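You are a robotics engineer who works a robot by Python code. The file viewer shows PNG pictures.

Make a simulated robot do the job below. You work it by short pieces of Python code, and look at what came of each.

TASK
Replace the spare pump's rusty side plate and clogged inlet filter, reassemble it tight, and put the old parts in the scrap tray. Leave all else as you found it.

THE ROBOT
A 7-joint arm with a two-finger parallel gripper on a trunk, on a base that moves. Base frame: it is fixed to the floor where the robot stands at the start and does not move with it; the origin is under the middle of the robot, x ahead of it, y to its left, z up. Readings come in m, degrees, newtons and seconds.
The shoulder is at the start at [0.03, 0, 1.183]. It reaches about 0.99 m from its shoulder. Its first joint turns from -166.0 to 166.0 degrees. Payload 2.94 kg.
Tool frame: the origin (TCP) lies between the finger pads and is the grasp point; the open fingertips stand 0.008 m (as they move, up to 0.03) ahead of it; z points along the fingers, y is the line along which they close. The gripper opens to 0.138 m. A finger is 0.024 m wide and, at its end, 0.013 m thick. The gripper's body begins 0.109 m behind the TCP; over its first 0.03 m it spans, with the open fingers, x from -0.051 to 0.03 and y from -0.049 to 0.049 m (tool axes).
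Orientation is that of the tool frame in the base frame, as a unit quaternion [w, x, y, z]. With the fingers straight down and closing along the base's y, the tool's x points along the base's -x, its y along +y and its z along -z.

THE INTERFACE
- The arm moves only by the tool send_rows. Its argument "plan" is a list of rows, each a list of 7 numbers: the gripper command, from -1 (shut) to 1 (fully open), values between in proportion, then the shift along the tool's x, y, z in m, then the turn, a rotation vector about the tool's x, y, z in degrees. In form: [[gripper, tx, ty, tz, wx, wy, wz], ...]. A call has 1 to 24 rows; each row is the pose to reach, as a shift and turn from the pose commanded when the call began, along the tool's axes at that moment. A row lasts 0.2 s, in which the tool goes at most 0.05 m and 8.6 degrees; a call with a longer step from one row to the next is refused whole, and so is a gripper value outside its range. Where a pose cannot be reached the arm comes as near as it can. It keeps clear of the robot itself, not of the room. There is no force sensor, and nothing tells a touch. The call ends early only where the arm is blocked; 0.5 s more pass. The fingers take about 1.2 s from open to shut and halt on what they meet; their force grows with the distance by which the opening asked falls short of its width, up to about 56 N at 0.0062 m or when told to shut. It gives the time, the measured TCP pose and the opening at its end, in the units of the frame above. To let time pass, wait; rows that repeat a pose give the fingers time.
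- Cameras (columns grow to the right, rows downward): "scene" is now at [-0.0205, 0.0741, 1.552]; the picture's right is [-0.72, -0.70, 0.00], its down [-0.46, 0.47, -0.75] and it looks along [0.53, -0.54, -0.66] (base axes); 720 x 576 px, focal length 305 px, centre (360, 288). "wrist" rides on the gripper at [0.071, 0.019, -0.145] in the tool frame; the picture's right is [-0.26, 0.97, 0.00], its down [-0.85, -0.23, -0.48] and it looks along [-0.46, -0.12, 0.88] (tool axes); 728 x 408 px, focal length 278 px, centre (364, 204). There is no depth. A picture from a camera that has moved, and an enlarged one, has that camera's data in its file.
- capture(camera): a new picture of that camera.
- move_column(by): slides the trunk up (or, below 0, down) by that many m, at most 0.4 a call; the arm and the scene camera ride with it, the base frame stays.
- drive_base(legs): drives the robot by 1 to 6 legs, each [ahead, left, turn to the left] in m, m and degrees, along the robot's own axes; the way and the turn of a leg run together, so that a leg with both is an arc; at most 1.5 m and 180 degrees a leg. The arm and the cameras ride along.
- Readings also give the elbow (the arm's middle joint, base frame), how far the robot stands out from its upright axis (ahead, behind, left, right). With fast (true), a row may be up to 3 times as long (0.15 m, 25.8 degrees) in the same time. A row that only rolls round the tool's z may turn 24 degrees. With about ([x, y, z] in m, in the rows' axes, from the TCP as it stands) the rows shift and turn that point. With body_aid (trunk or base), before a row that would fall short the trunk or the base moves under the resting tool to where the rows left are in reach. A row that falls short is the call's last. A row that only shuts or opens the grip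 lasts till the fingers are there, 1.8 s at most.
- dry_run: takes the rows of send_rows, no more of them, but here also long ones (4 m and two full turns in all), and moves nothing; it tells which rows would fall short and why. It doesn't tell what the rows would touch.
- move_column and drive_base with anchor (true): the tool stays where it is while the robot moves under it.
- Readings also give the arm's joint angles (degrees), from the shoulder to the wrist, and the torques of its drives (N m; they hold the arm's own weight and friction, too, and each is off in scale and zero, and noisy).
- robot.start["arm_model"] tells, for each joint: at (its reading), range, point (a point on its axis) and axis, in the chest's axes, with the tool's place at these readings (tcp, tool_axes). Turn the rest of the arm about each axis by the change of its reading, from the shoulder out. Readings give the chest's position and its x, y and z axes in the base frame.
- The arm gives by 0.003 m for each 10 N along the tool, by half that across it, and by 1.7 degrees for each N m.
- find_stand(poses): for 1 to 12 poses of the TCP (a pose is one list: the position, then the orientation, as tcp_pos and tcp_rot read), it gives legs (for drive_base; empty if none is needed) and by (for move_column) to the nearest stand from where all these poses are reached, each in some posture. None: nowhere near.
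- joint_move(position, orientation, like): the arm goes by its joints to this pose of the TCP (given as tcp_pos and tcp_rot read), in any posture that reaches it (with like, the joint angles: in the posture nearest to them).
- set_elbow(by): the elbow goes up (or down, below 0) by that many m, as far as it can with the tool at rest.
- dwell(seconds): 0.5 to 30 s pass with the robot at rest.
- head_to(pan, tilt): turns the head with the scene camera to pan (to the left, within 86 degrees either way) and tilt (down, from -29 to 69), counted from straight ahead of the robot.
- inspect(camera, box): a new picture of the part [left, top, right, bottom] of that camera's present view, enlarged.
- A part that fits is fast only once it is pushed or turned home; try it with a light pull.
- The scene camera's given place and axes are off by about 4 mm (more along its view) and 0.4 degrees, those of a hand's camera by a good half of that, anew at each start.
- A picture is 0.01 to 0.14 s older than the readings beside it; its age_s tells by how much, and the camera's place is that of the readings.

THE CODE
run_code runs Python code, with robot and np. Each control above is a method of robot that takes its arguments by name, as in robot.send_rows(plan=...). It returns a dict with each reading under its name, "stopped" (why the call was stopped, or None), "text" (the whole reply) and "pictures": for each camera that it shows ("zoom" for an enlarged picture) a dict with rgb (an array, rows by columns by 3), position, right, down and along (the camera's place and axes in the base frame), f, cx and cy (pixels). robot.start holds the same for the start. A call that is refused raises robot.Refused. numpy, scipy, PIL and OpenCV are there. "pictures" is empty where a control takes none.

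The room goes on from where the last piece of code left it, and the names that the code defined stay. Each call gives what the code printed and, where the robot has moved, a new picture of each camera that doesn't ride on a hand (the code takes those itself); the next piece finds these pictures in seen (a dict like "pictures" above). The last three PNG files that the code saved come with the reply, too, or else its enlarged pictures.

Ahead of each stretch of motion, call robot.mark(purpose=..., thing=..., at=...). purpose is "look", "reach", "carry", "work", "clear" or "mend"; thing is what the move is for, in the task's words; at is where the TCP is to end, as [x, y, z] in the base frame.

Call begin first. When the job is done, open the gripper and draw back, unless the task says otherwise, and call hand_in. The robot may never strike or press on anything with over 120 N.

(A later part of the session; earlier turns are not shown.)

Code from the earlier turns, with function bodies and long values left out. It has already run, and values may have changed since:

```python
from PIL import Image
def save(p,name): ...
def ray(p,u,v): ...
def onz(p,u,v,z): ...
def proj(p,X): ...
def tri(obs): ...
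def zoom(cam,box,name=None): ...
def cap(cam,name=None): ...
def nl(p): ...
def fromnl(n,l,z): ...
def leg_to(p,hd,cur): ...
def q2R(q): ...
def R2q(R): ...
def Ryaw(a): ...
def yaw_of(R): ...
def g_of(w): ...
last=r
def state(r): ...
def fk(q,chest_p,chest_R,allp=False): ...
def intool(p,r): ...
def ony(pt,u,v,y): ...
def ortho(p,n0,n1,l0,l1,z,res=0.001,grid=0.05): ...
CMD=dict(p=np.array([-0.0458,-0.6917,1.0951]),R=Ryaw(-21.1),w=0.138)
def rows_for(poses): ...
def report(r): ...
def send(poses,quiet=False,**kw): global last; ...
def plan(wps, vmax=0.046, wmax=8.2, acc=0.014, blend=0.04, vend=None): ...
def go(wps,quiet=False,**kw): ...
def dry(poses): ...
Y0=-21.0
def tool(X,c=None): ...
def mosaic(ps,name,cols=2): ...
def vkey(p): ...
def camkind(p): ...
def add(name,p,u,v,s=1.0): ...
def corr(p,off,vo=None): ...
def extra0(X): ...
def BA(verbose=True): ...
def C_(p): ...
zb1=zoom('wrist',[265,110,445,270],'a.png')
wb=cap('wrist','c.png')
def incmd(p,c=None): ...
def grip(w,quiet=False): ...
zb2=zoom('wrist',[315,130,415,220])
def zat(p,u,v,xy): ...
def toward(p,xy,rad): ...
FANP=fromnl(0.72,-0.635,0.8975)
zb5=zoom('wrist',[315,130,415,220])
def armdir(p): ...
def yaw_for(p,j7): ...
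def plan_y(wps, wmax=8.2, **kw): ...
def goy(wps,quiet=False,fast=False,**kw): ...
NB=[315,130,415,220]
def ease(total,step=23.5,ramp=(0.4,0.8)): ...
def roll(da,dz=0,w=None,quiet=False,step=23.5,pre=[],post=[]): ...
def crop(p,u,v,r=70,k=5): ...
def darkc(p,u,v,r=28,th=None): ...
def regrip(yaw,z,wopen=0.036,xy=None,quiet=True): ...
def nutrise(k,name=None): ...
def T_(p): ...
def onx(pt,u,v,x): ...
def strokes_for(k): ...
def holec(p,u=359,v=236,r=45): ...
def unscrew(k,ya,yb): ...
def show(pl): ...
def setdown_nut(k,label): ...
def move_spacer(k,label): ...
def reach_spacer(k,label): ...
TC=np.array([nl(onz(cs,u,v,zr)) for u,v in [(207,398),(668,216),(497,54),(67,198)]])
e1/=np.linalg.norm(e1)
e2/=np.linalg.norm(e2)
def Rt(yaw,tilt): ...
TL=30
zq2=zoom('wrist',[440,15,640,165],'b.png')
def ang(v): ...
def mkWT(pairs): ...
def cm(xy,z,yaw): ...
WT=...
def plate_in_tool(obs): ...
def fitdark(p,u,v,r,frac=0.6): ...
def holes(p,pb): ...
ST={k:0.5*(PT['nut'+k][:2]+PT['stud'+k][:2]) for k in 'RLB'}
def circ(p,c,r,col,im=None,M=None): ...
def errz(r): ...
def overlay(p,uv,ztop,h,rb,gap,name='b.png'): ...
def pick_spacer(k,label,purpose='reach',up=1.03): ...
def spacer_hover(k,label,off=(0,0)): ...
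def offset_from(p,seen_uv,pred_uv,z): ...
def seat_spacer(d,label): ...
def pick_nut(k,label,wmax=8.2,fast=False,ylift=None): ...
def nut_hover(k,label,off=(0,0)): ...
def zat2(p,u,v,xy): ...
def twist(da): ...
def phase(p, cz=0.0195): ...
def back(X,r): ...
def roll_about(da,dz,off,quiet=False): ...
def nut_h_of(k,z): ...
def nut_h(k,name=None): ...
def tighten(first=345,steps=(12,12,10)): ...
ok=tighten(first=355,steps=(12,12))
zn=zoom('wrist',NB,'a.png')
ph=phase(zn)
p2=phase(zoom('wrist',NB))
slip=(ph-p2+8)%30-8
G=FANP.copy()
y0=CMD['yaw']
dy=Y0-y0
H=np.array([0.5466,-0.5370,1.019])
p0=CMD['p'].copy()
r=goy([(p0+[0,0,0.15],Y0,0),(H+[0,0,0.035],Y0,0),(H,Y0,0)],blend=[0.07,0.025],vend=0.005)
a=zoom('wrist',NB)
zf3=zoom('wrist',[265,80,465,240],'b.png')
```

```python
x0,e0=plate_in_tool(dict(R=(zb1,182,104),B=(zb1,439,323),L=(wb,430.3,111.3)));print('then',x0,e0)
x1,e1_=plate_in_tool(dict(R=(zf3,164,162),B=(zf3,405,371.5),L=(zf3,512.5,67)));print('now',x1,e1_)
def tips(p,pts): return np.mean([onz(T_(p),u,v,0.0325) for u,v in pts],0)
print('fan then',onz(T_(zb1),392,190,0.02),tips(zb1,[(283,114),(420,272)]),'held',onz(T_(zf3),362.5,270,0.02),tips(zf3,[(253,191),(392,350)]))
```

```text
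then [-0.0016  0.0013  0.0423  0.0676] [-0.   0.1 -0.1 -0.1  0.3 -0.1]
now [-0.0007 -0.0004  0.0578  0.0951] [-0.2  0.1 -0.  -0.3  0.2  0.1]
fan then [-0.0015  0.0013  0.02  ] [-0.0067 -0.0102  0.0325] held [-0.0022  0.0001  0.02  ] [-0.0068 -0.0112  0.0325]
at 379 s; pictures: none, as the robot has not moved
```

```python
p0=CMD['p']+CMD['R'].apply([0.0011,-0.0006,0])
robot.mark(purpose='work',thing='fan',at=[p0[0],p0[1],1.0045])
r=send([(np.r_[p0[:2],z],CMD['R'],0) for z in (1.0188,1.017,1.014,1.011)])
if errz(r)<0.003:
    r=send([(np.r_[p0[:2],z],CMD['R'],0) for z in (1.008,1.005,1.002,1.0)])
a=zoom('wrist',NB);mosaic([zb2,a],'a.png',1);zf4=zoom('wrist',[265,80,465,240],'b.png')
```

```text
t 380.0 stop None cmd [ 0.5454 -0.5372  1.011 ] yaw -21.0 err mm [-0.4  0.8  0. ] deg [ 0.1 -0.1  0. ] w 0.0239
   q [8.4, 28.3, -2.0, 102.2, 1.4, 49.5, -11.2] tau [0.07, -15.93, 0.37, -6.29, -0.09, -0.01, 0.11]
t 381.0 stop None cmd [ 0.5454 -0.5372  1.    ] yaw -21.0 err mm [0.5 1.  3. ] deg [ 0.1 -0.2  0. ] w 0.0239
   q [8.4, 29.1, -2.0, 102.4, 1.4, 48.4, -11.2] tau [2.41, -13.1, 0.12, -5.24, -0.22, -0.38, 0.02]
at 381 s; pictures: scene, a.png, b.png
```

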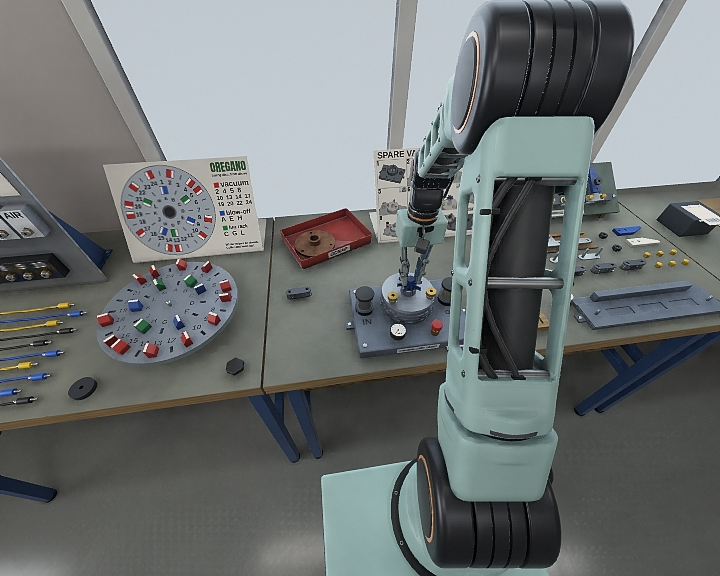

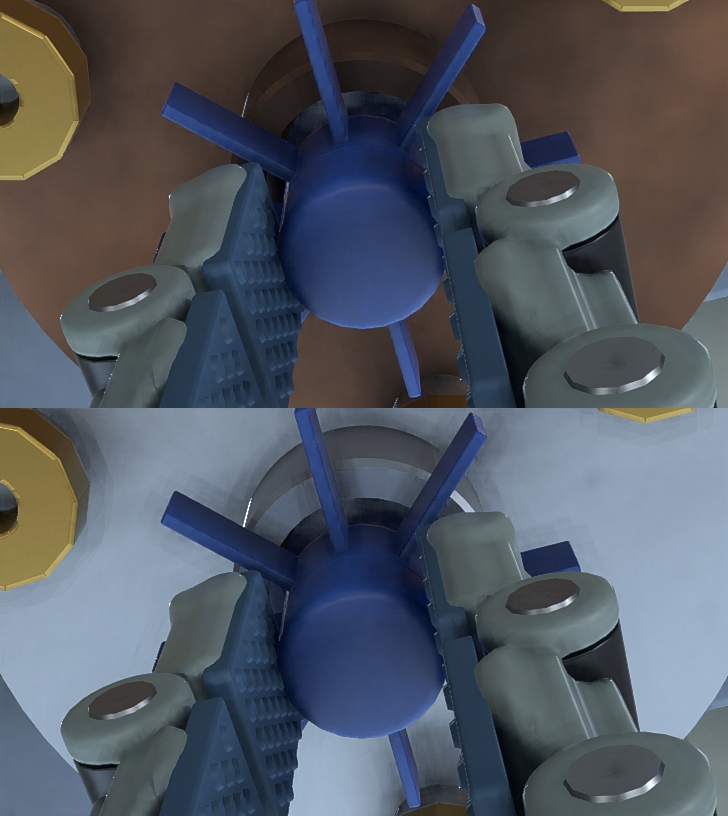

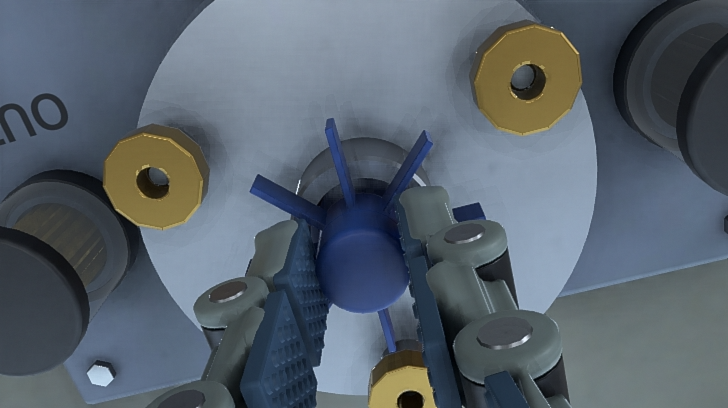

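```python
def nutz(p):
    o=dict(R=(p,*holec(p,152,182,30)[:2]),L=(p,*holec(p,527,80,32)[:2]))
    R_=onz(T_(p),*o['R'][1:],0.04);L_=onz(T_(p),*o['L'][1:],0.04);dist=np.linalg.norm(R_-L_)
    return (0.04-WT['position'][2])*0.1006/dist+WT['position'][2],o['R'][1:],o['L'][1:]
print(nutz(zf4))
r=send([(np.r_[p0[:2],z],CMD['R'],0) for z in (0.998,0.9965)])
zf5=zoom('wrist',[265,80,465,240]);print(nutz(zf5))
r=send([(np.r_[p0[:2],z],CMD['R'],0) for z in (1.001,1.004,1.0058)])
zf6=zoom('wrist',[265,80,465,240]);print(nutz(zf6));mosaic([zf5,zf6],'a.png',1)
```

```text
(np.float64(0.04204437217513582), (153.2061061859131, 183.03456115722656), (528.2186088562012, 82.06704711914062))
t 381.5 stop None cmd [ 0.5454 -0.5372  0.9965] yaw -21.0 err mm [0.5 1.1 6.5] deg [-0.  -0.2  0. ] w 0.0239
   q [8.4, 29.1, -2.0, 102.5, 1.4, 48.3, -11.2] tau [1.04, -10.45, 0.41, -2.74, 0.01, -0.16, 0.03]
(np.float64(0.04201956333776849), (153.18562507629395, 183.01930046081543), (528.257381439209, 82.04767990112305))
t 382.4 stop None cmd [ 0.5454 -0.5372  1.0058] yaw -21.0 err mm [ 0.6  1.  -2.8] deg [-0.  -0.1  0. ] w 0.0239
   q [8.4, 28.9, -2.0, 102.7, 1.4, 48.4, -11.2] tau [1.19, -21.36, 0.5, -8.72, -0.04, 0.06, 0.05]
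(np.float64(0.04202703906477856), (153.17010688781738, 182.96776008605957), (528.2012100219727, 81.7429084777832))
at 382 s; pictures: scene, a.png
```

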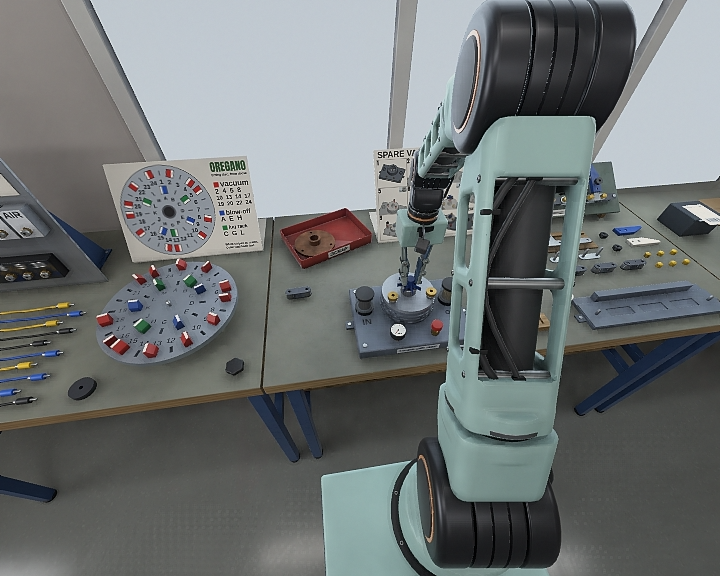

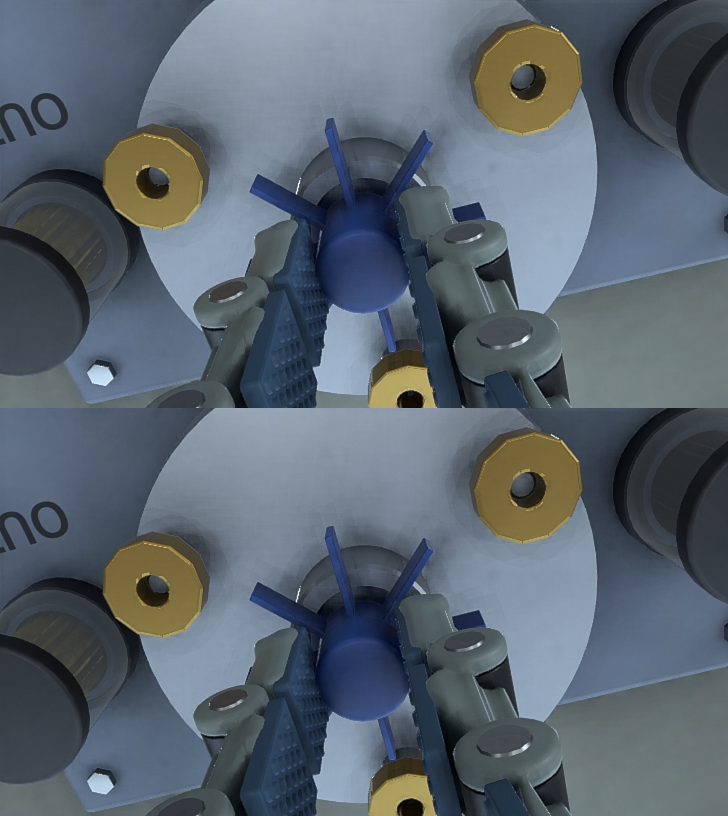

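```python
robot.mark(purpose='clear',thing='fan',at=[p0[0],p0[1],1.045])
r=send([(np.r_[p0[:2],1.0035],CMD['R'],0),(np.r_[p0[:2],1.0035],CMD['R'],0.04)])
zc1=zoom('wrist',[455,65,585,165],'a.png');zc2=zoom('scene',[378,205,420,240],'b.png');zc3=zoom('scene',[340,278,392,320],'c.png')
```

```text
t 383.1 stop None cmd [ 0.5454 -0.5372  1.0035] yaw -21.0 err mm [ 0.5  1.7 -0.1] deg [-0.  -0.1  0. ] w 0.0404
   q [8.5, 29.0, -2.0, 102.5, 1.4, 48.4, -11.3] tau [1.15, -16.48, 0.75, -6.81, 0.04, 0.11, 0.05]
at 383 s; pictures: scene, a.png, b.png, c.png
```

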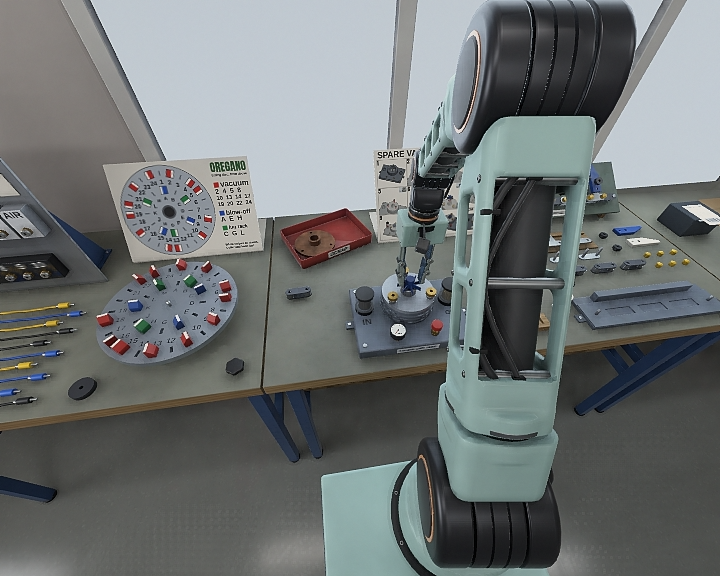

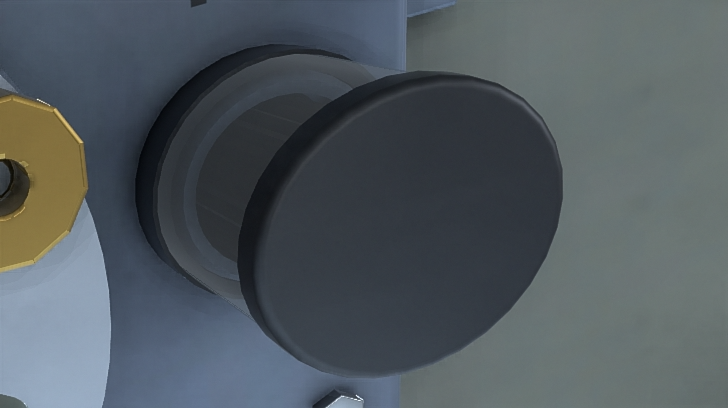

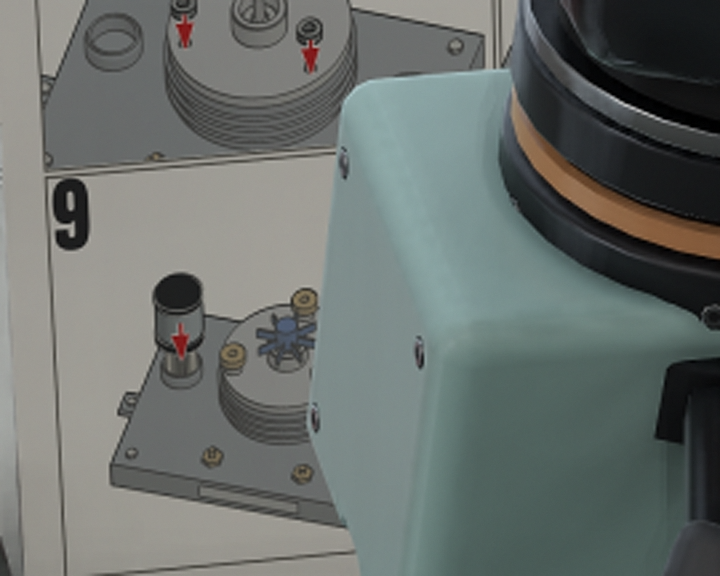

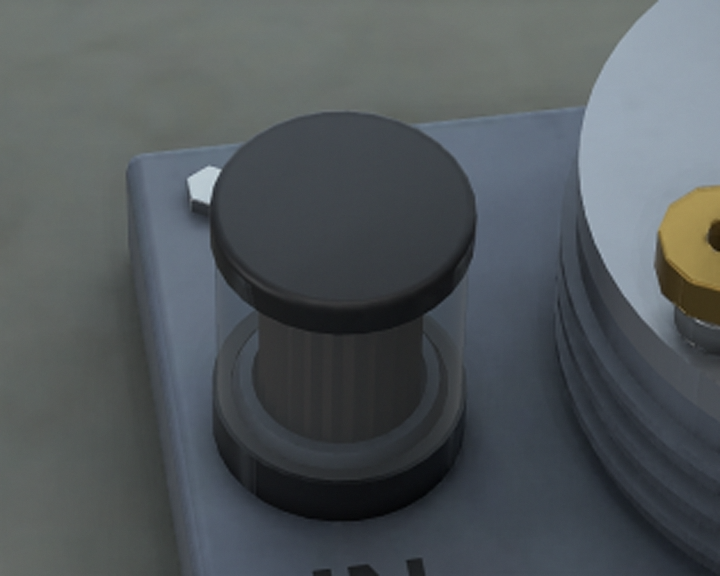

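```python
for k,p,u,v,sg in [('nutR',zf6,153.2,183,1.2),('nutL',zf6,528.2,81.7,1.2)]: pass
BW=np.array([0.5902,-0.4268])
ims=[]
for p in (zc1,zc3,zq2):
    c_=C_(p);im=circ(c_,np.r_[BW,0.9465],0.0245,(0,255,0));im=circ(c_,np.r_[BW,0.939],0.0245,(255,255,0),im);im=circ(c_,np.r_[BW,0.882],0.0245,(255,0,0),im);ims.append(im)
mosaic(ims,'a.png')
```

```text
at 383 s; pictures: a.png
```

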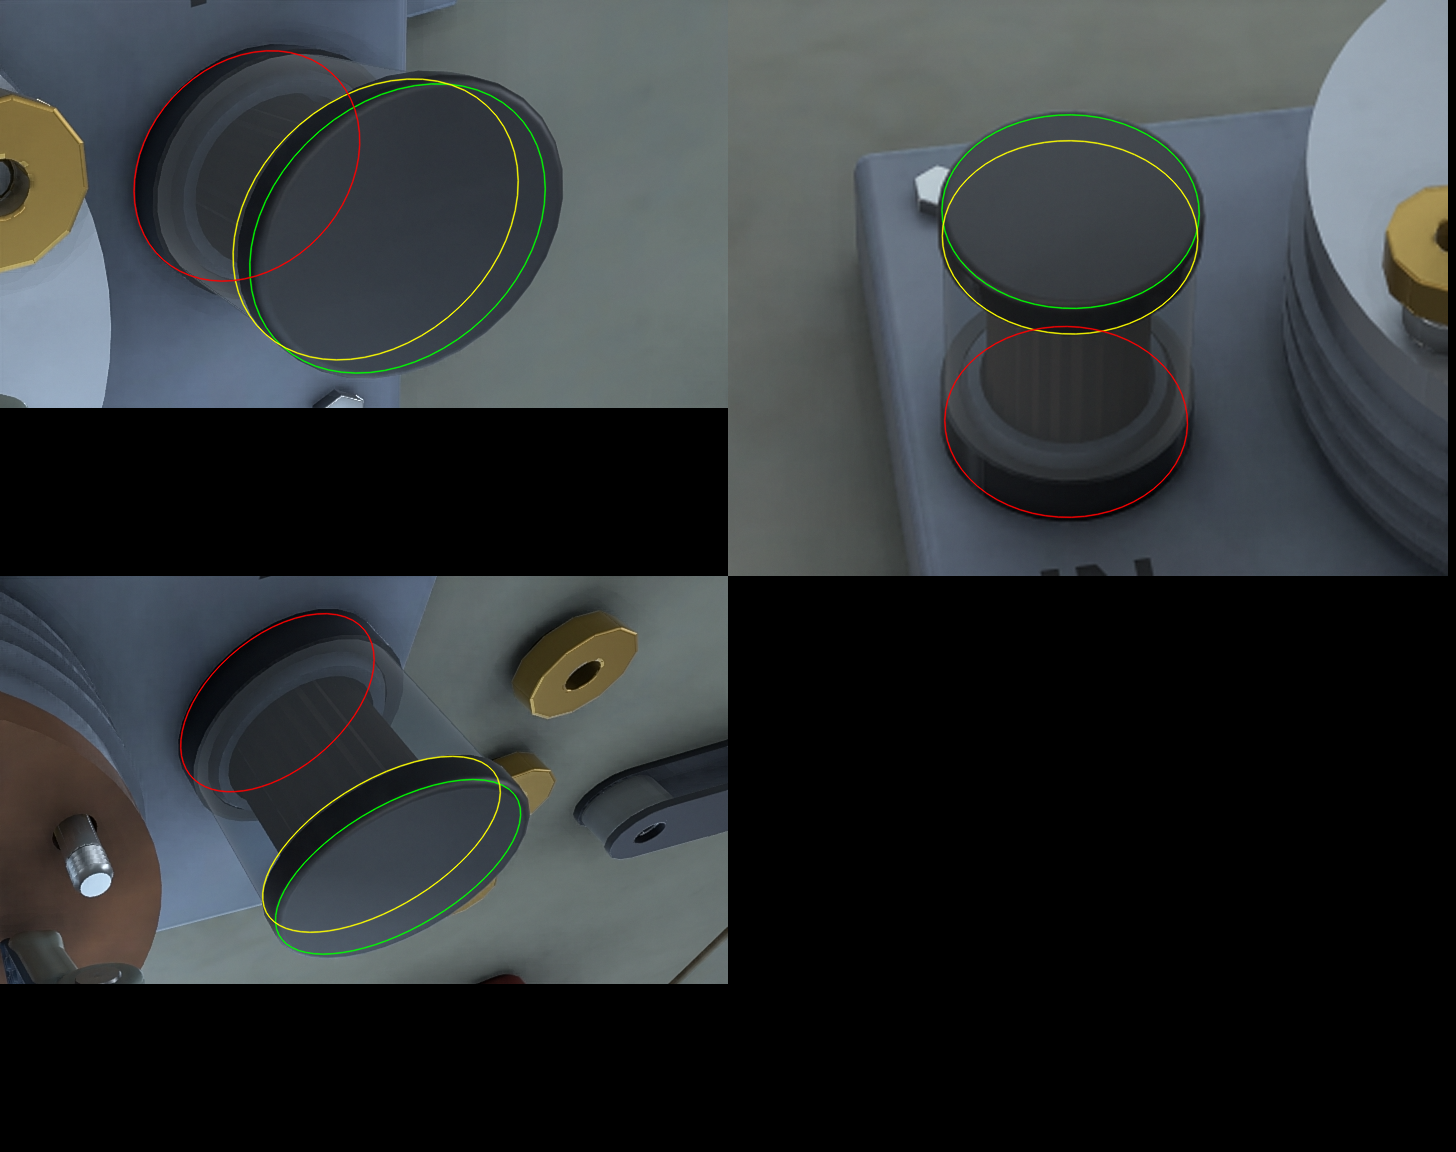

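```python
ST['W']=np.array([0.5904,-0.4265]);ZW=0.965
ya,yb=strokes_for('W');print(ya,yb)
G=np.r_[ST['W'],ZW]
wps=[(np.r_[CMD['p'][:2],1.05],Y0-20,0.045),(G+[0,0,0.07],ya+12,0.06),(G,ya,0.06)]
pl=plan_y(wps,wmax=18,blend=[0.025,0.035],vend=0.006);show(pl)
dry(pl+[(G,Ryaw(ya+x),0.06) for x in (90,180,270,372)])
robot.mark(purpose='reach',thing='inlet filter bowl',at=G.tolist())
r=goy(wps,wmax=18,blend=[0.025,0.035],vend=0.006,fast=True)
WB=[285,115,445,245]
zw1_=zoom('wrist',WB);t_=T_(zw1_);Image.fromarray(circ(t_,[0,0,ZW-0.9475],0.0253,(0,255,0))).save('a.png');wx=cap('wrist','b.png')
```

```text
-202.05850321268304 169.94149678731696
[ 0.7    -0.3097  1.0094] -23.5 0.041
[ 0.7    -0.3097  1.0269] -31.1 0.043
[ 0.7002 -0.3024  1.0442] -43.6 0.045
[ 0.7004 -0.2933  1.0471] -60.4 0.047
[ 0.7008 -0.2804  1.0463] -77.5 0.049
[ 0.7011 -0.2666  1.0446] -94.7 0.05
[ 0.7014 -0.2528  1.0429] -111.9 0.052
[ 0.7018 -0.2391  1.0411] -129.1 0.054
[ 0.7021 -0.2253  1.0394] -146.3 0.056
[ 0.7024 -0.2135  1.0368] -162.5 0.057
[ 0.7026 -0.2052  1.0328] -176.4 0.059
[ 0.7028 -0.1997  1.0281] 171.7 0.06
[ 0.703  -0.1909  1.0092] 165.6 0.06
[ 0.703  -0.1902  0.9899] 162.2 0.06
[ 0.703  -0.1902  0.9761] 159.9 0.06
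[ 0.703  -0.1902  0.9678] 158.4 0.06
[ 0.703  -0.1902  0.965 ] 157.9 0.06
every row is in reach
t 387.1 stop None cmd [ 0.5904 -0.4265  0.965 ] yaw 157.9 err mm [1.8 1.4 0.5] deg [-0.  -0.1 -0.2] w 0.0601
   q [-32.1, 37.8, -36.5, 104.6, 29.7, 47.4, 161.8] tau [0.71, -16.28, -2.32, -5.72, 0.12, -0.07, -0.02]
at 387 s; pictures: scene, a.png, b.png
```

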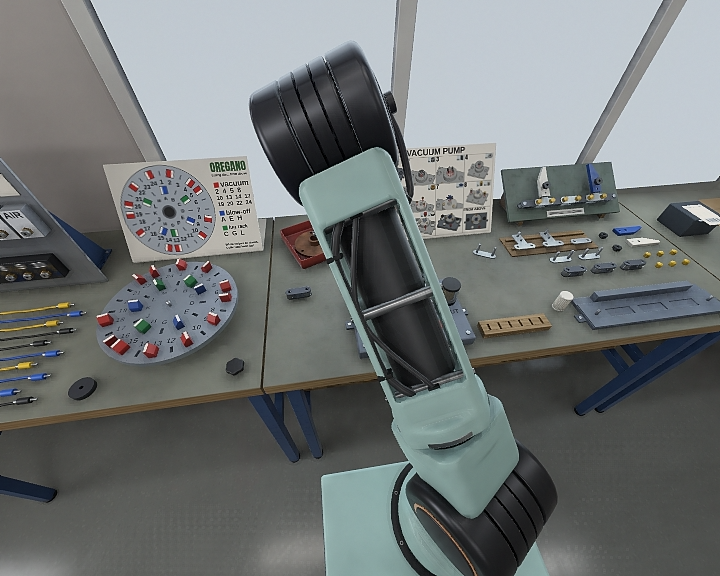

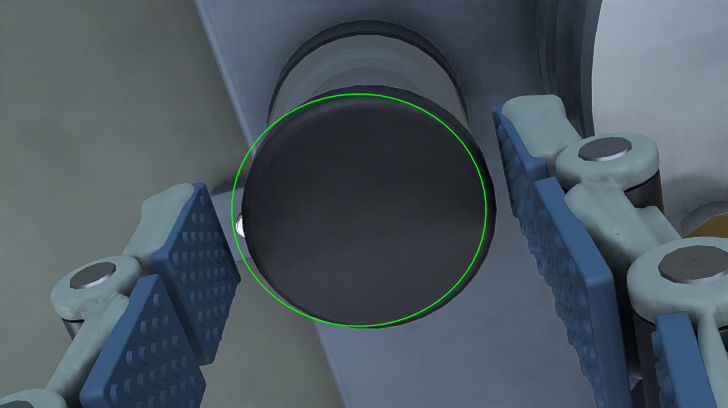

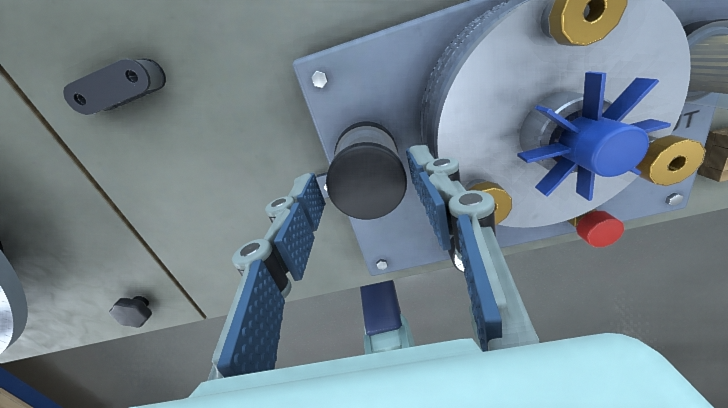

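```python
robot.mark(purpose='work',thing='inlet filter bowl',at=(G+[0,0,0.008]).tolist())
p0=G+CMD['R'].apply([-0.0004,0.001,0])
r=send([(p0,CMD['R'],0.056),(p0,CMD['R'],0)])
zw2_=zoom('wrist',WB)
r=twist(6);r=twist(16)
zw3_=zoom('wrist',WB);mosaic([zw2_,zw3_],'a.png',1);report(r)
```

```text
t 388.2 stop None cmd [ 0.5897 -0.4273  0.965 ] yaw 157.9 err mm [ 0.9  0.9 -0.9] deg [-0.  -0.1 -0.2] w 0.0507
   q [-32.0, 37.8, -36.5, 104.6, 29.6, 47.3, 161.7] tau [0.37, -16.44, -2.1, -5.79, 0.07, 0.01, 0.03]
yaw -196 lag -1.4 tau7 -0.45 w 0.0507
yaw -180 lag -2.1 tau7 -0.53 w 0.0502
t 389.5 stop None cmd [ 0.5897 -0.4273  0.965 ] yaw 179.9 err mm [ 1.6  1.3 -0.6] deg [-0.  -0.1 -2.1] w 0.0502
   q [-28.6, 36.4, -32.0, 104.6, 25.8, 46.2, 144.6] tau [0.9, -17.04, -1.23, -6.25, -0.5, -0.08, -0.53]
at 389 s; pictures: scene, a.png
```

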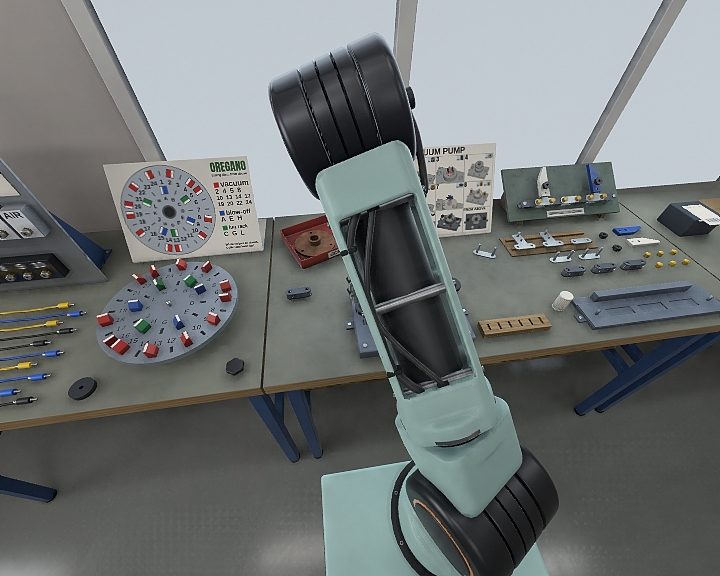

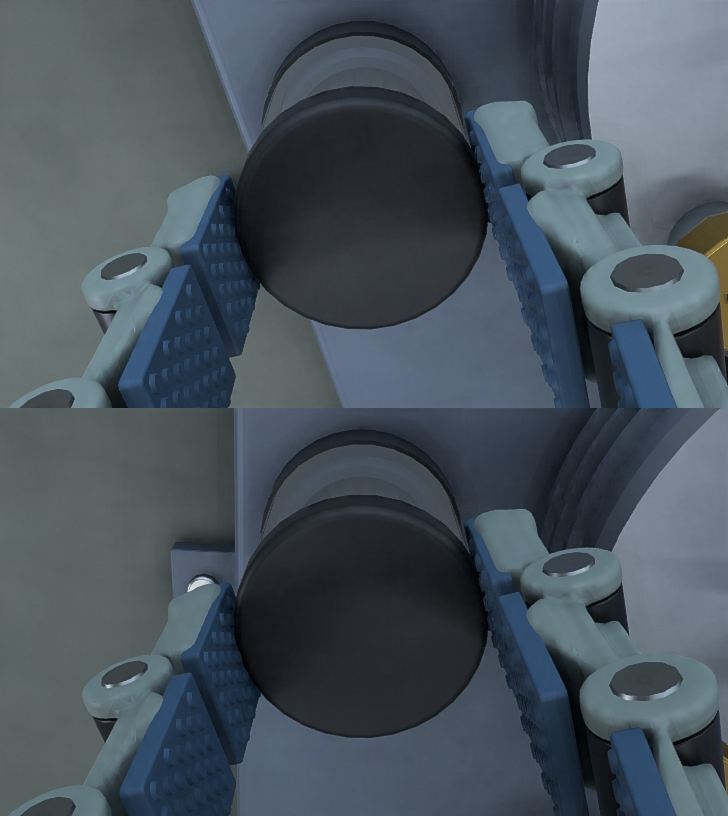

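```python
r=roll(60,0.0003);print(r['joint torques'][6])
if abs(r['joint torques'][6])<0.35:
    r=roll(yb-CMD['yaw'],0.002)
zw4_=zoom('wrist',WB,'a.png');zc4=zoom('scene',[340,278,392,320]);mosaic([zc3,zc4],'c.png')
```

```text
t 390.8 stop None cmd [ 0.5897 -0.4273  0.9653] yaw -120.1 err mm [-0.7  1.6  0.2] deg [-0.2 -0.1 -0.8] w 0.0501
   q [-18.0, 33.5, -17.8, 104.9, 14.0, 43.6, 92.7] tau [1.25, -16.72, -0.46, -6.45, -0.25, -0.09, -0.32]
-0.32
t 394.0 stop None cmd [ 0.5897 -0.4273  0.9673] yaw 169.9 err mm [ 0.3  1.1 -1.8] deg [-0.1  0.1 -1.6] w 0.0511
   q [33.0, 43.2, 50.0, 104.4, -41.3, 52.8, -153.3] tau [0.39, -17.68, 6.45, -5.93, -0.61, -0.19, -0.49]
at 394 s; pictures: scene, a.png, c.png
```

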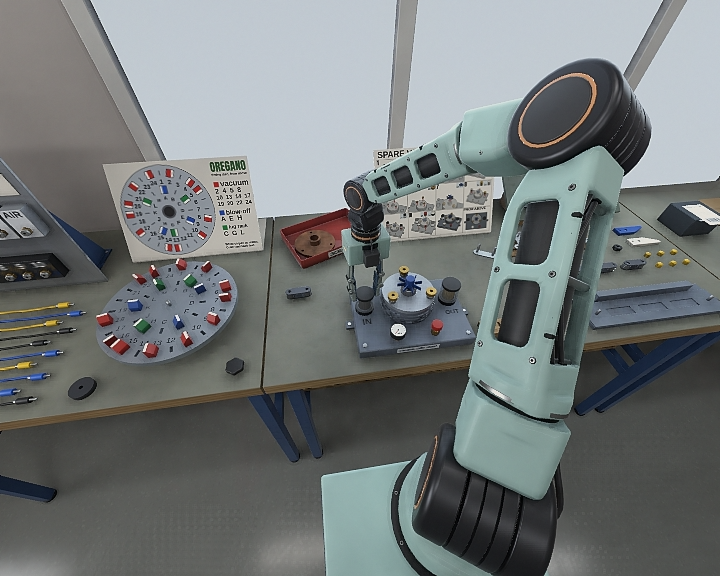

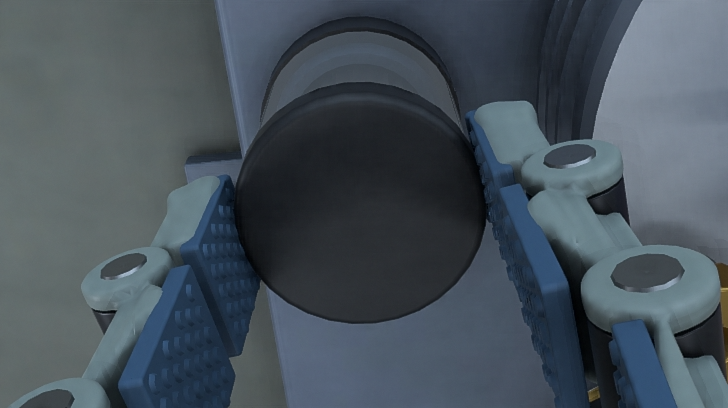

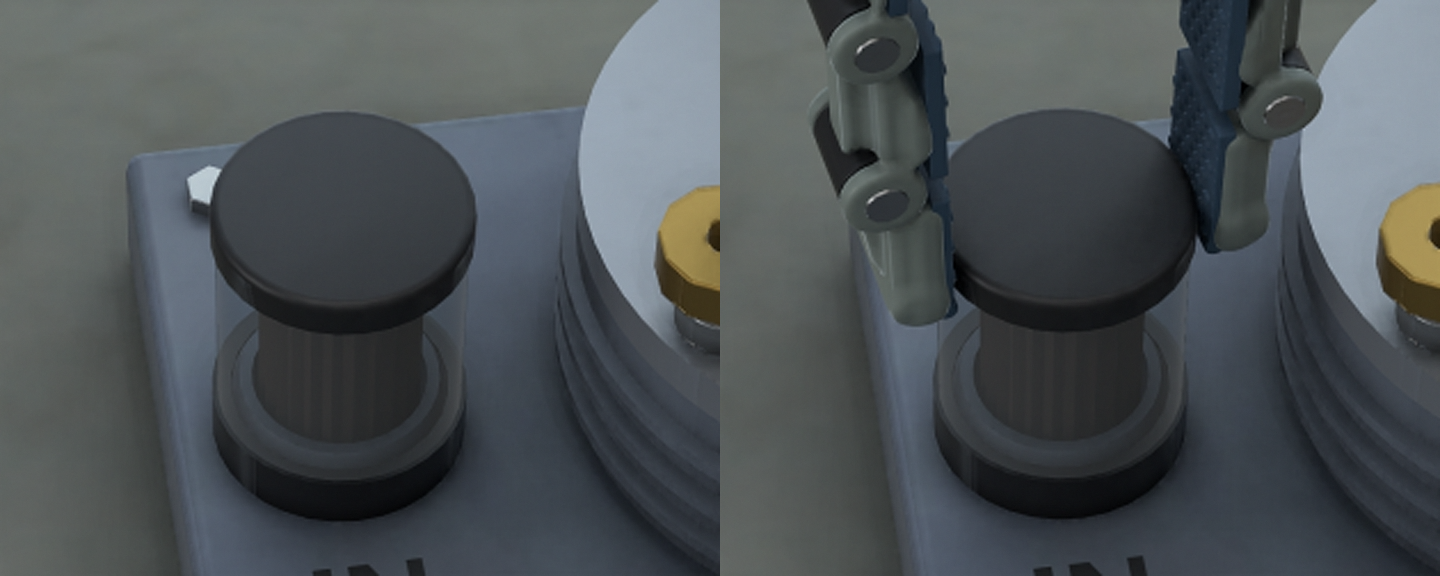

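```python
p0=CMD['p'].copy()
r=twist(-2)
for dz in (0.004,0.008):
    r=send([(p0+[0,0,dz-0.002],CMD['R'],0),(p0+[0,0,dz],CMD['R'],0)])
    if errz(r)>-0.002: break
zw5_=zoom('wrist',WB,'a.png');zc5=zoom('scene',[340,278,392,320]);mosaic([zc4,zc5],'c.png')
```

```text
yaw 168 lag 0.6 tau7 0.25 w 0.0511
t 395.4 stop None cmd [ 0.5897 -0.4273  0.9713] yaw 167.9 err mm [ 0.9  0.5 -0.2] deg [ 0.   0.1 -0.2] w 0.0511
   q [33.1, 42.6, 50.3, 104.3, -40.7, 53.1, -153.2] tau [1.76, -15.55, 5.3, -5.22, 0.0, -0.15, -0.02]
at 395 s; pictures: scene, a.png, c.png
```

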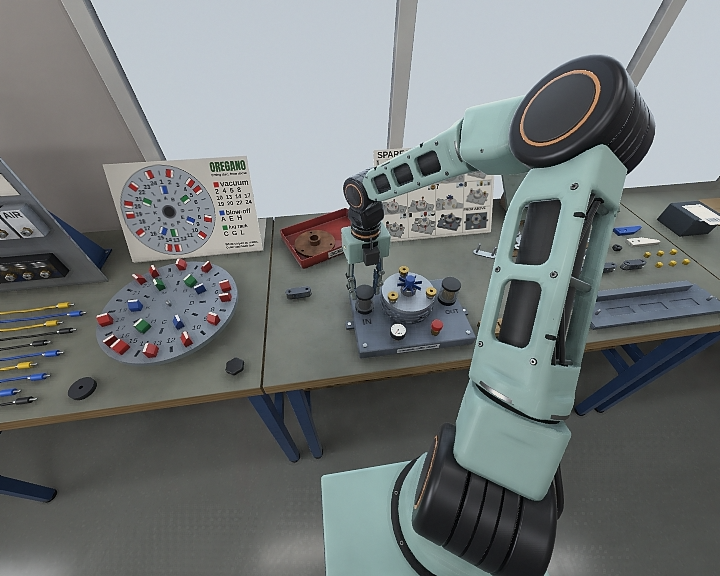

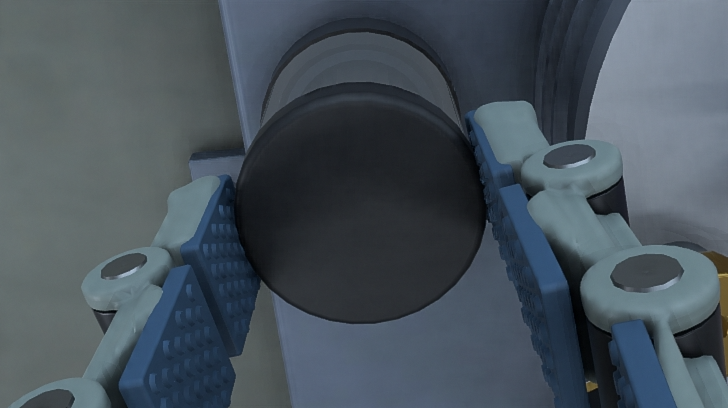

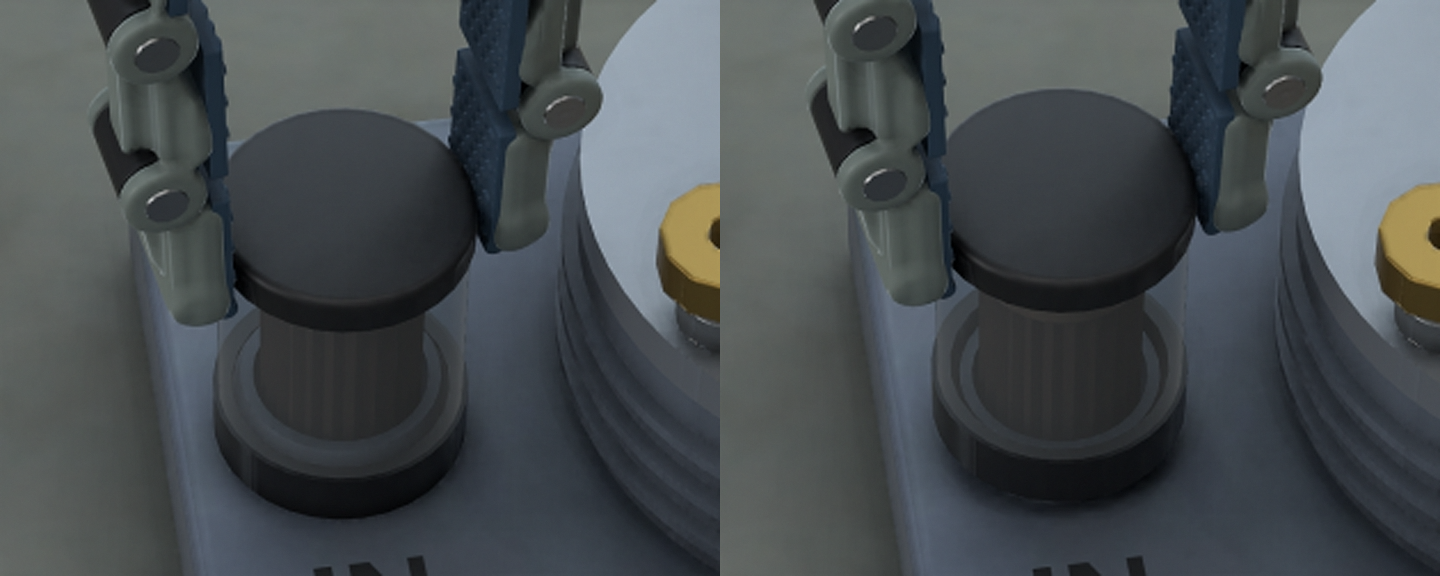

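```python
BP=fromnl(0.70,-0.055,0.9365);p0=CMD['p'].copy()
robot.mark(purpose='carry',thing='inlet filter bowl',at=BP.tolist())
r=goy([(np.r_[p0[:2],1.034],CMD['yaw'],0)],acc=0.008,vend=0.014)
zc6=zoom('scene',[335,255,400,322],'c.png');zw6_=zoom('wrist',WB,'b.png')
```

```text
t 396.8 stop None cmd [ 0.5897 -0.4273  1.034 ] yaw 167.9 err mm [-0.4  2.1  0.1] deg [ 0.   0.1 -0.2] w 0.0511
   q [36.4, 37.2, 55.2, 101.9, -35.1, 60.0, -157.1] tau [1.12, -14.96, 5.41, -5.82, 0.05, -0.12, 0.02]
at 397 s; pictures: scene, c.png, b.png
```

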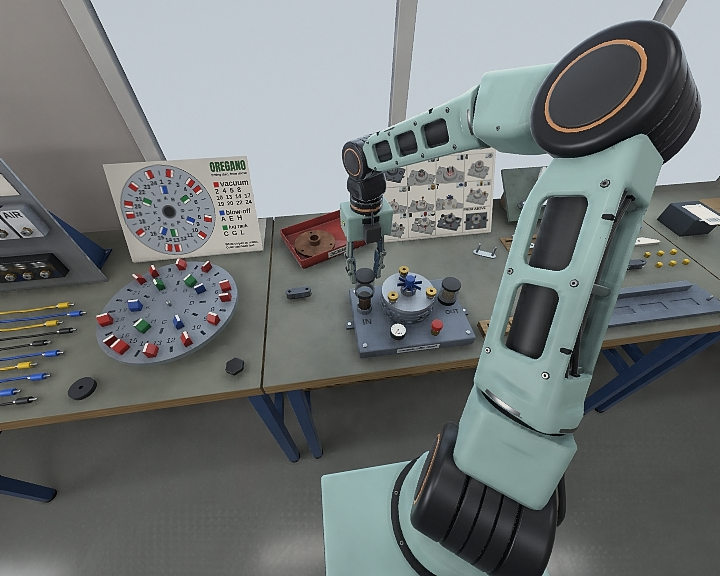

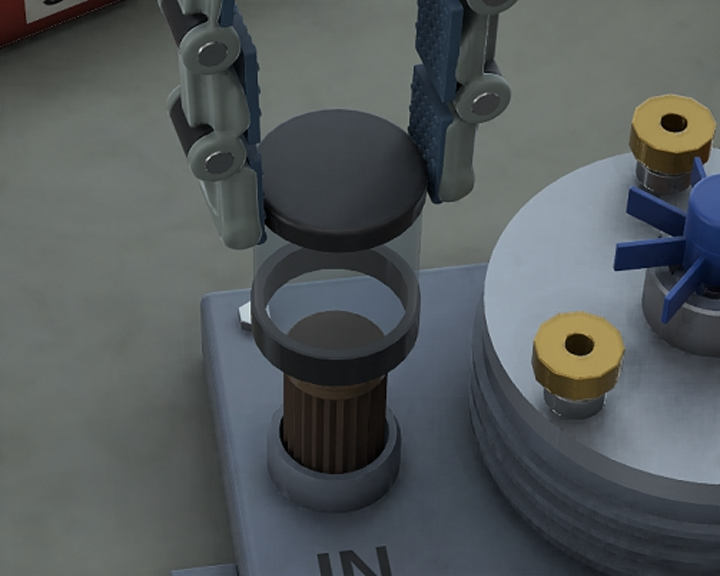

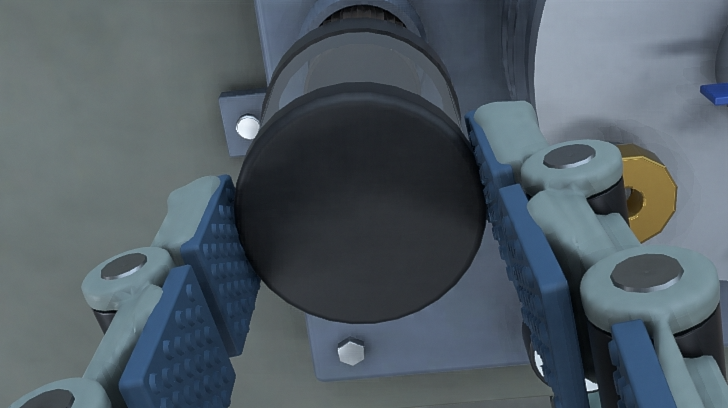

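```python
print('filter top back',zat(zc6,336,311,toward(zc6,BW,-0.0155)),'neck top front',zat(zc6,334,481,toward(zc6,BW,0.0205)),'neck bottom front',zat(zc6,334,510,toward(zc6,BW,0.0205)),'bowl bottom',zat(zc6,336,386,toward(zc6,BW,0.0253)))
r=goy([(BP+[0,0,0.095],95,0),(BP,69,0)],blend=0.05,vend=0.005,wmax=14,fast=True)
zw7_=zoom('wrist',WB,'a.png');zc7=zoom('scene',[340,278,392,320],'c.png')
```

```text
filter top back [ 0.6036 -0.4346  0.9366] neck top front [ 0.5725 -0.4165  0.8971] neck bottom front [ 0.5724 -0.4167  0.8822] bowl bottom [ 0.5684 -0.414   0.949 ]
t 400.1 stop None cmd [ 0.6353 -0.2989  0.9365] yaw 69.0 err mm [ 0.7  0.9 -2.4] deg [ 0.1  0.1 -0. ] w 0.0511
   q [0.3, 41.3, 26.7, 99.6, -24.6, 45.0, -51.7] tau [0.46, -18.15, 3.49, -5.84, -0.07, -0.08, 0.08]
at 400 s; pictures: scene, a.png, c.png
```

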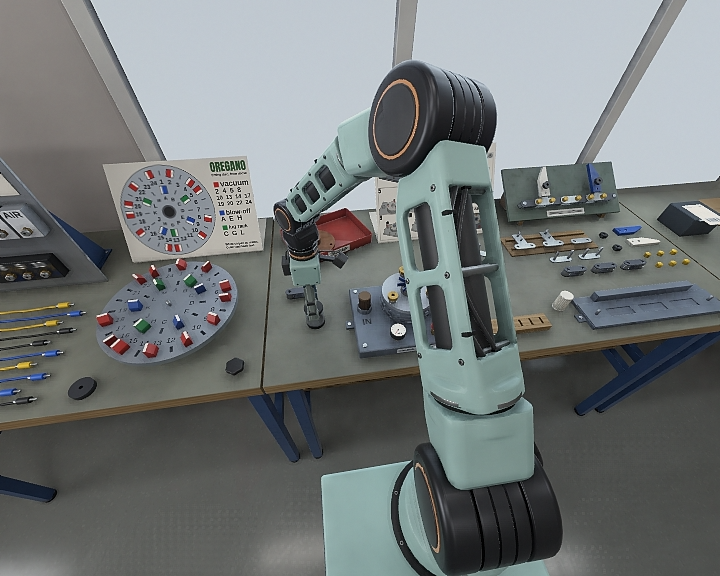

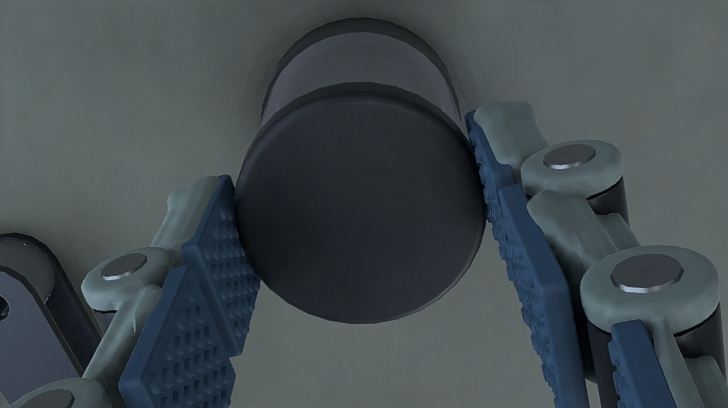

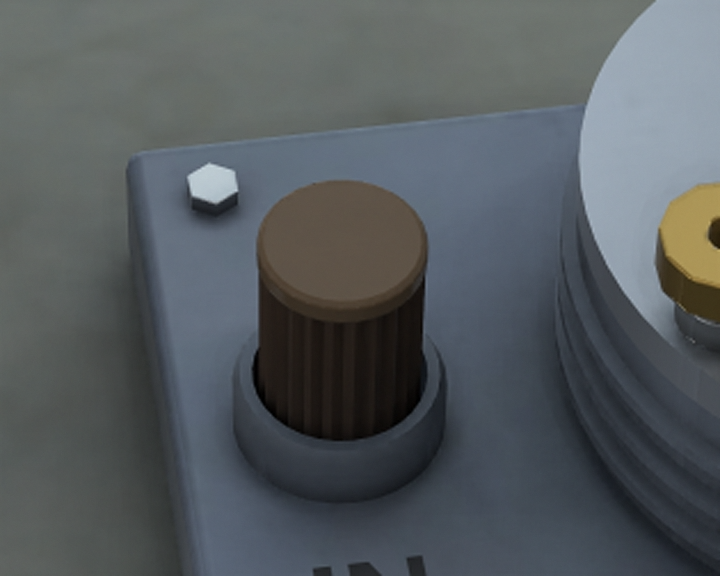

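```python
BP[2]=0.9352
r=send([(BP,CMD['R'],0)])
robot.mark(purpose='clear',thing='inlet filter bowl',at=(BP+[0,0,0.07]).tolist())
r=grip(0.064);zw8_=zoom('wrist',WB);mosaic([zw7_,zw8_],'a.png',1)
R1=Rt(Y0,TL);GF=np.r_[BW,0.924]-R1.apply([0,0,0.020])
wps=[(BP+[0,0,0.075],Rt(55,2),0.062),(GF+[0,0,0.06],Rt(Y0+4,TL-2),0.048),(GF,R1,0.048)]
pl=plan(wps,blend=[0.03,0.035],vend=0.006,wmax=12);dry(pl)
robot.mark(purpose='reach',thing='clogged inlet filter',at=GF.tolist())
r=send(pl,fast=True);CMD['yaw']=Y0
zx1=zoom('wrist',[285,95,445,235],'b.png');zc8=zoom('scene',[335,265,400,322],'c.png')
```

```text
t 400.5 stop None cmd [ 0.6353 -0.2989  0.9352] yaw 69.0 err mm [ 0.6  2.7 -1.3] deg [ 0.1  0.1 -0. ] w 0.0511
   q [0.3, 41.4, 26.6, 99.6, -24.7, 44.9, -51.7] tau [0.64, -18.22, 3.42, -5.73, 0.03, -0.05, 0.09]
t 401.3 stop None cmd [ 0.6353 -0.2989  0.9352] yaw 69.0 err mm [ 0.5 -0.5 -2.1] deg [ 0.1  0.1 -0. ] w 0.0634
   q [0.4, 41.4, 26.6, 99.7, -24.7, 44.8, -51.8] tau [0.82, -18.47, 3.26, -5.81, -0.02, 0.07, 0.02]
every row is in reach
t 404.8 stop None cmd [ 0.5809 -0.4232  0.9413] yaw -21.0 err mm [ 1.3  0.9 -0.2] deg [ 0.1  0.2 -0.1] w 0.0477
   q [-13.4, 25.6, -8.4, 133.9, -1.6, -9.0, 8.5] tau [0.81, -13.28, -0.35, -5.0, 0.14, -0.84, 0.06]
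at 405 s; pictures: scene, a.png, b.png, c.png
```

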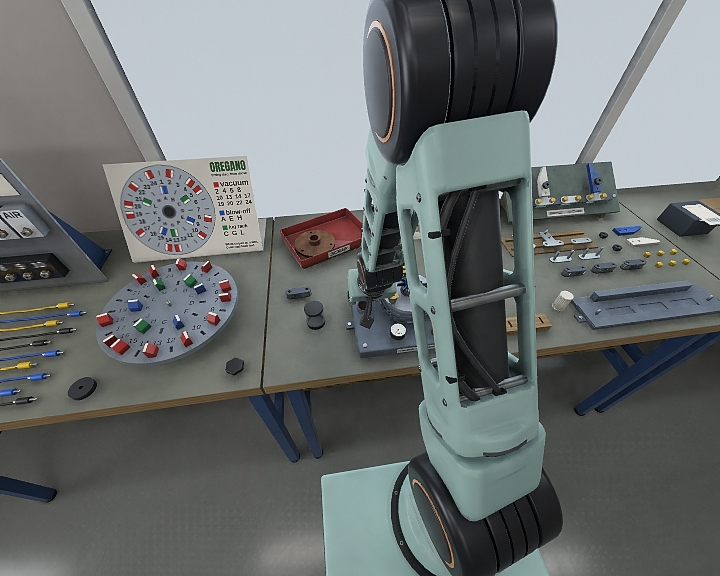

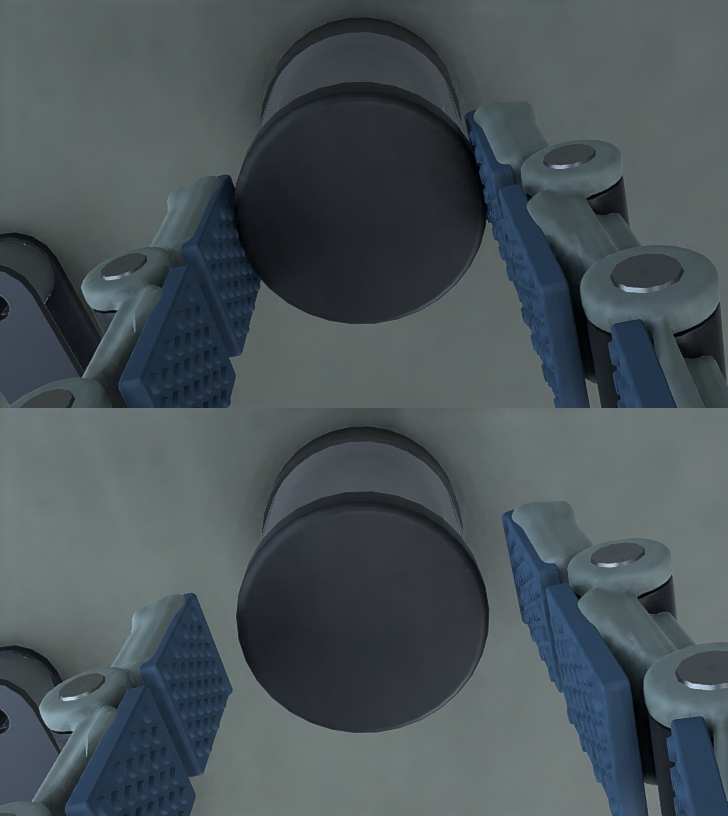

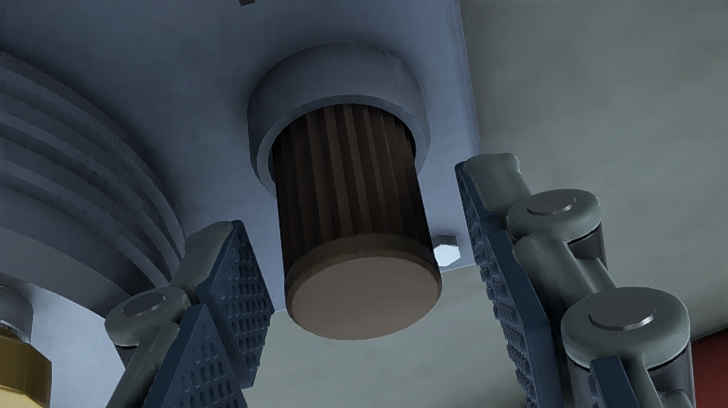

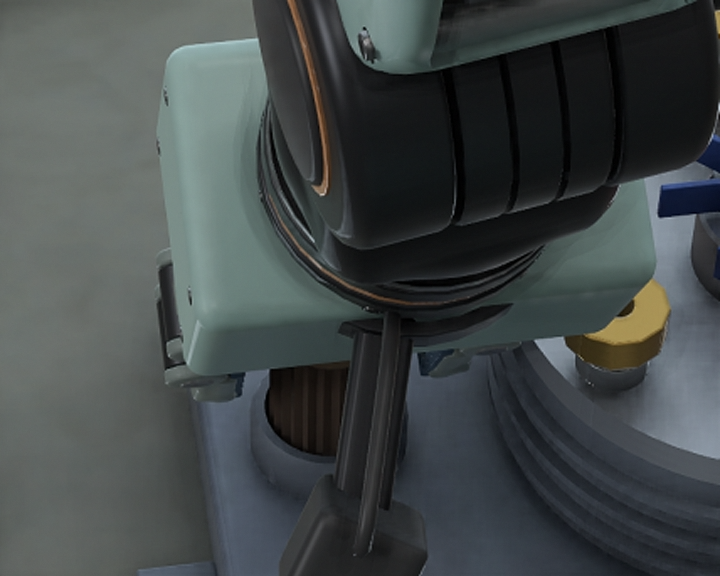

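```python
c=TC[0]+0.203*e1+0.058*e2;FP=fromnl(c[0],c[1],0);R3=Rt(-19,TL)
tf=FP+[0,0,0.924-0.0275]-R3.apply([0,0,0.020]);print(nl(tf))
robot.mark(purpose='carry',thing='clogged inlet filter',at=tf.tolist())
r=grip(0);assert 0.028<r['grip_width']<0.037
zx2=zoom('wrist',[285,95,445,235])
r=go([(GF+[0,0,0.05],R1,0)],acc=0.006,vend=0.014)
zx3=zoom('wrist',[285,60,445,235]);mosaic([zx2,zx3],'a.png',1)
pl=plan([(tf+[0,0,0.085],R3,0),(tf,R3,0)],blend=0.04,vend=0.005);dry(pl);show(pl)
```

```text
[ 1.0407 -0.1891  0.9138]
t 405.5 stop None cmd [ 0.5809 -0.4232  0.9413] yaw -21.0 err mm [ 1.4  1.1 -0.3] deg [-0.   0.2 -0.2] w 0.0328
   q [-13.5, 25.6, -8.4, 133.9, -1.5, -9.0, 8.5] tau [0.8, -13.66, 0.32, -4.94, 0.11, -0.95, 0.02]
t 406.9 stop None cmd [ 0.5809 -0.4232  0.9913] yaw -21.0 err mm [-1.5  1.  -0.7] deg [-0.   0.2 -0.2] w 0.0328
   q [-15.0, 17.6, -10.1, 133.6, -1.5, -0.7, 7.7] tau [0.45, -12.1, -0.08, -5.81, 0.1, -1.05, 0.01]
every row is in reach
[ 0.6995 -0.1905  0.9915] -21.0 0.0
[ 0.7187 -0.1904  0.9919] -20.9 0.0
[ 0.7508 -0.1903  0.9926] -20.7 0.0
[ 0.7935 -0.1901  0.9935] -20.4 0.0
[ 0.8375 -0.1899  0.9944] -20.2 0.0
[ 0.8814 -0.1898  0.9954] -19.9 0.0
[ 0.9245 -0.1896  0.9963] -19.7 0.0
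[ 0.9634 -0.1894  0.9972] -19.4 0.0
[ 0.9977 -0.1893  0.9979] -19.2 0.0
[ 1.0264 -0.1891  0.992 ] -19.0 0.0
[ 1.0395 -0.1891  0.9713] -19.0 0.0
[ 1.0407 -0.1891  0.9507] -19.0 0.0
[ 1.0407 -0.1891  0.9347] -19.0 0.0
[ 1.0407 -0.1891  0.9231] -19.0 0.0
[ 1.0407 -0.1891  0.9162] -19.0 0.0
[ 1.0407 -0.1891  0.9138] -19.0 0.0
at 407 s; pictures: scene, a.png
```

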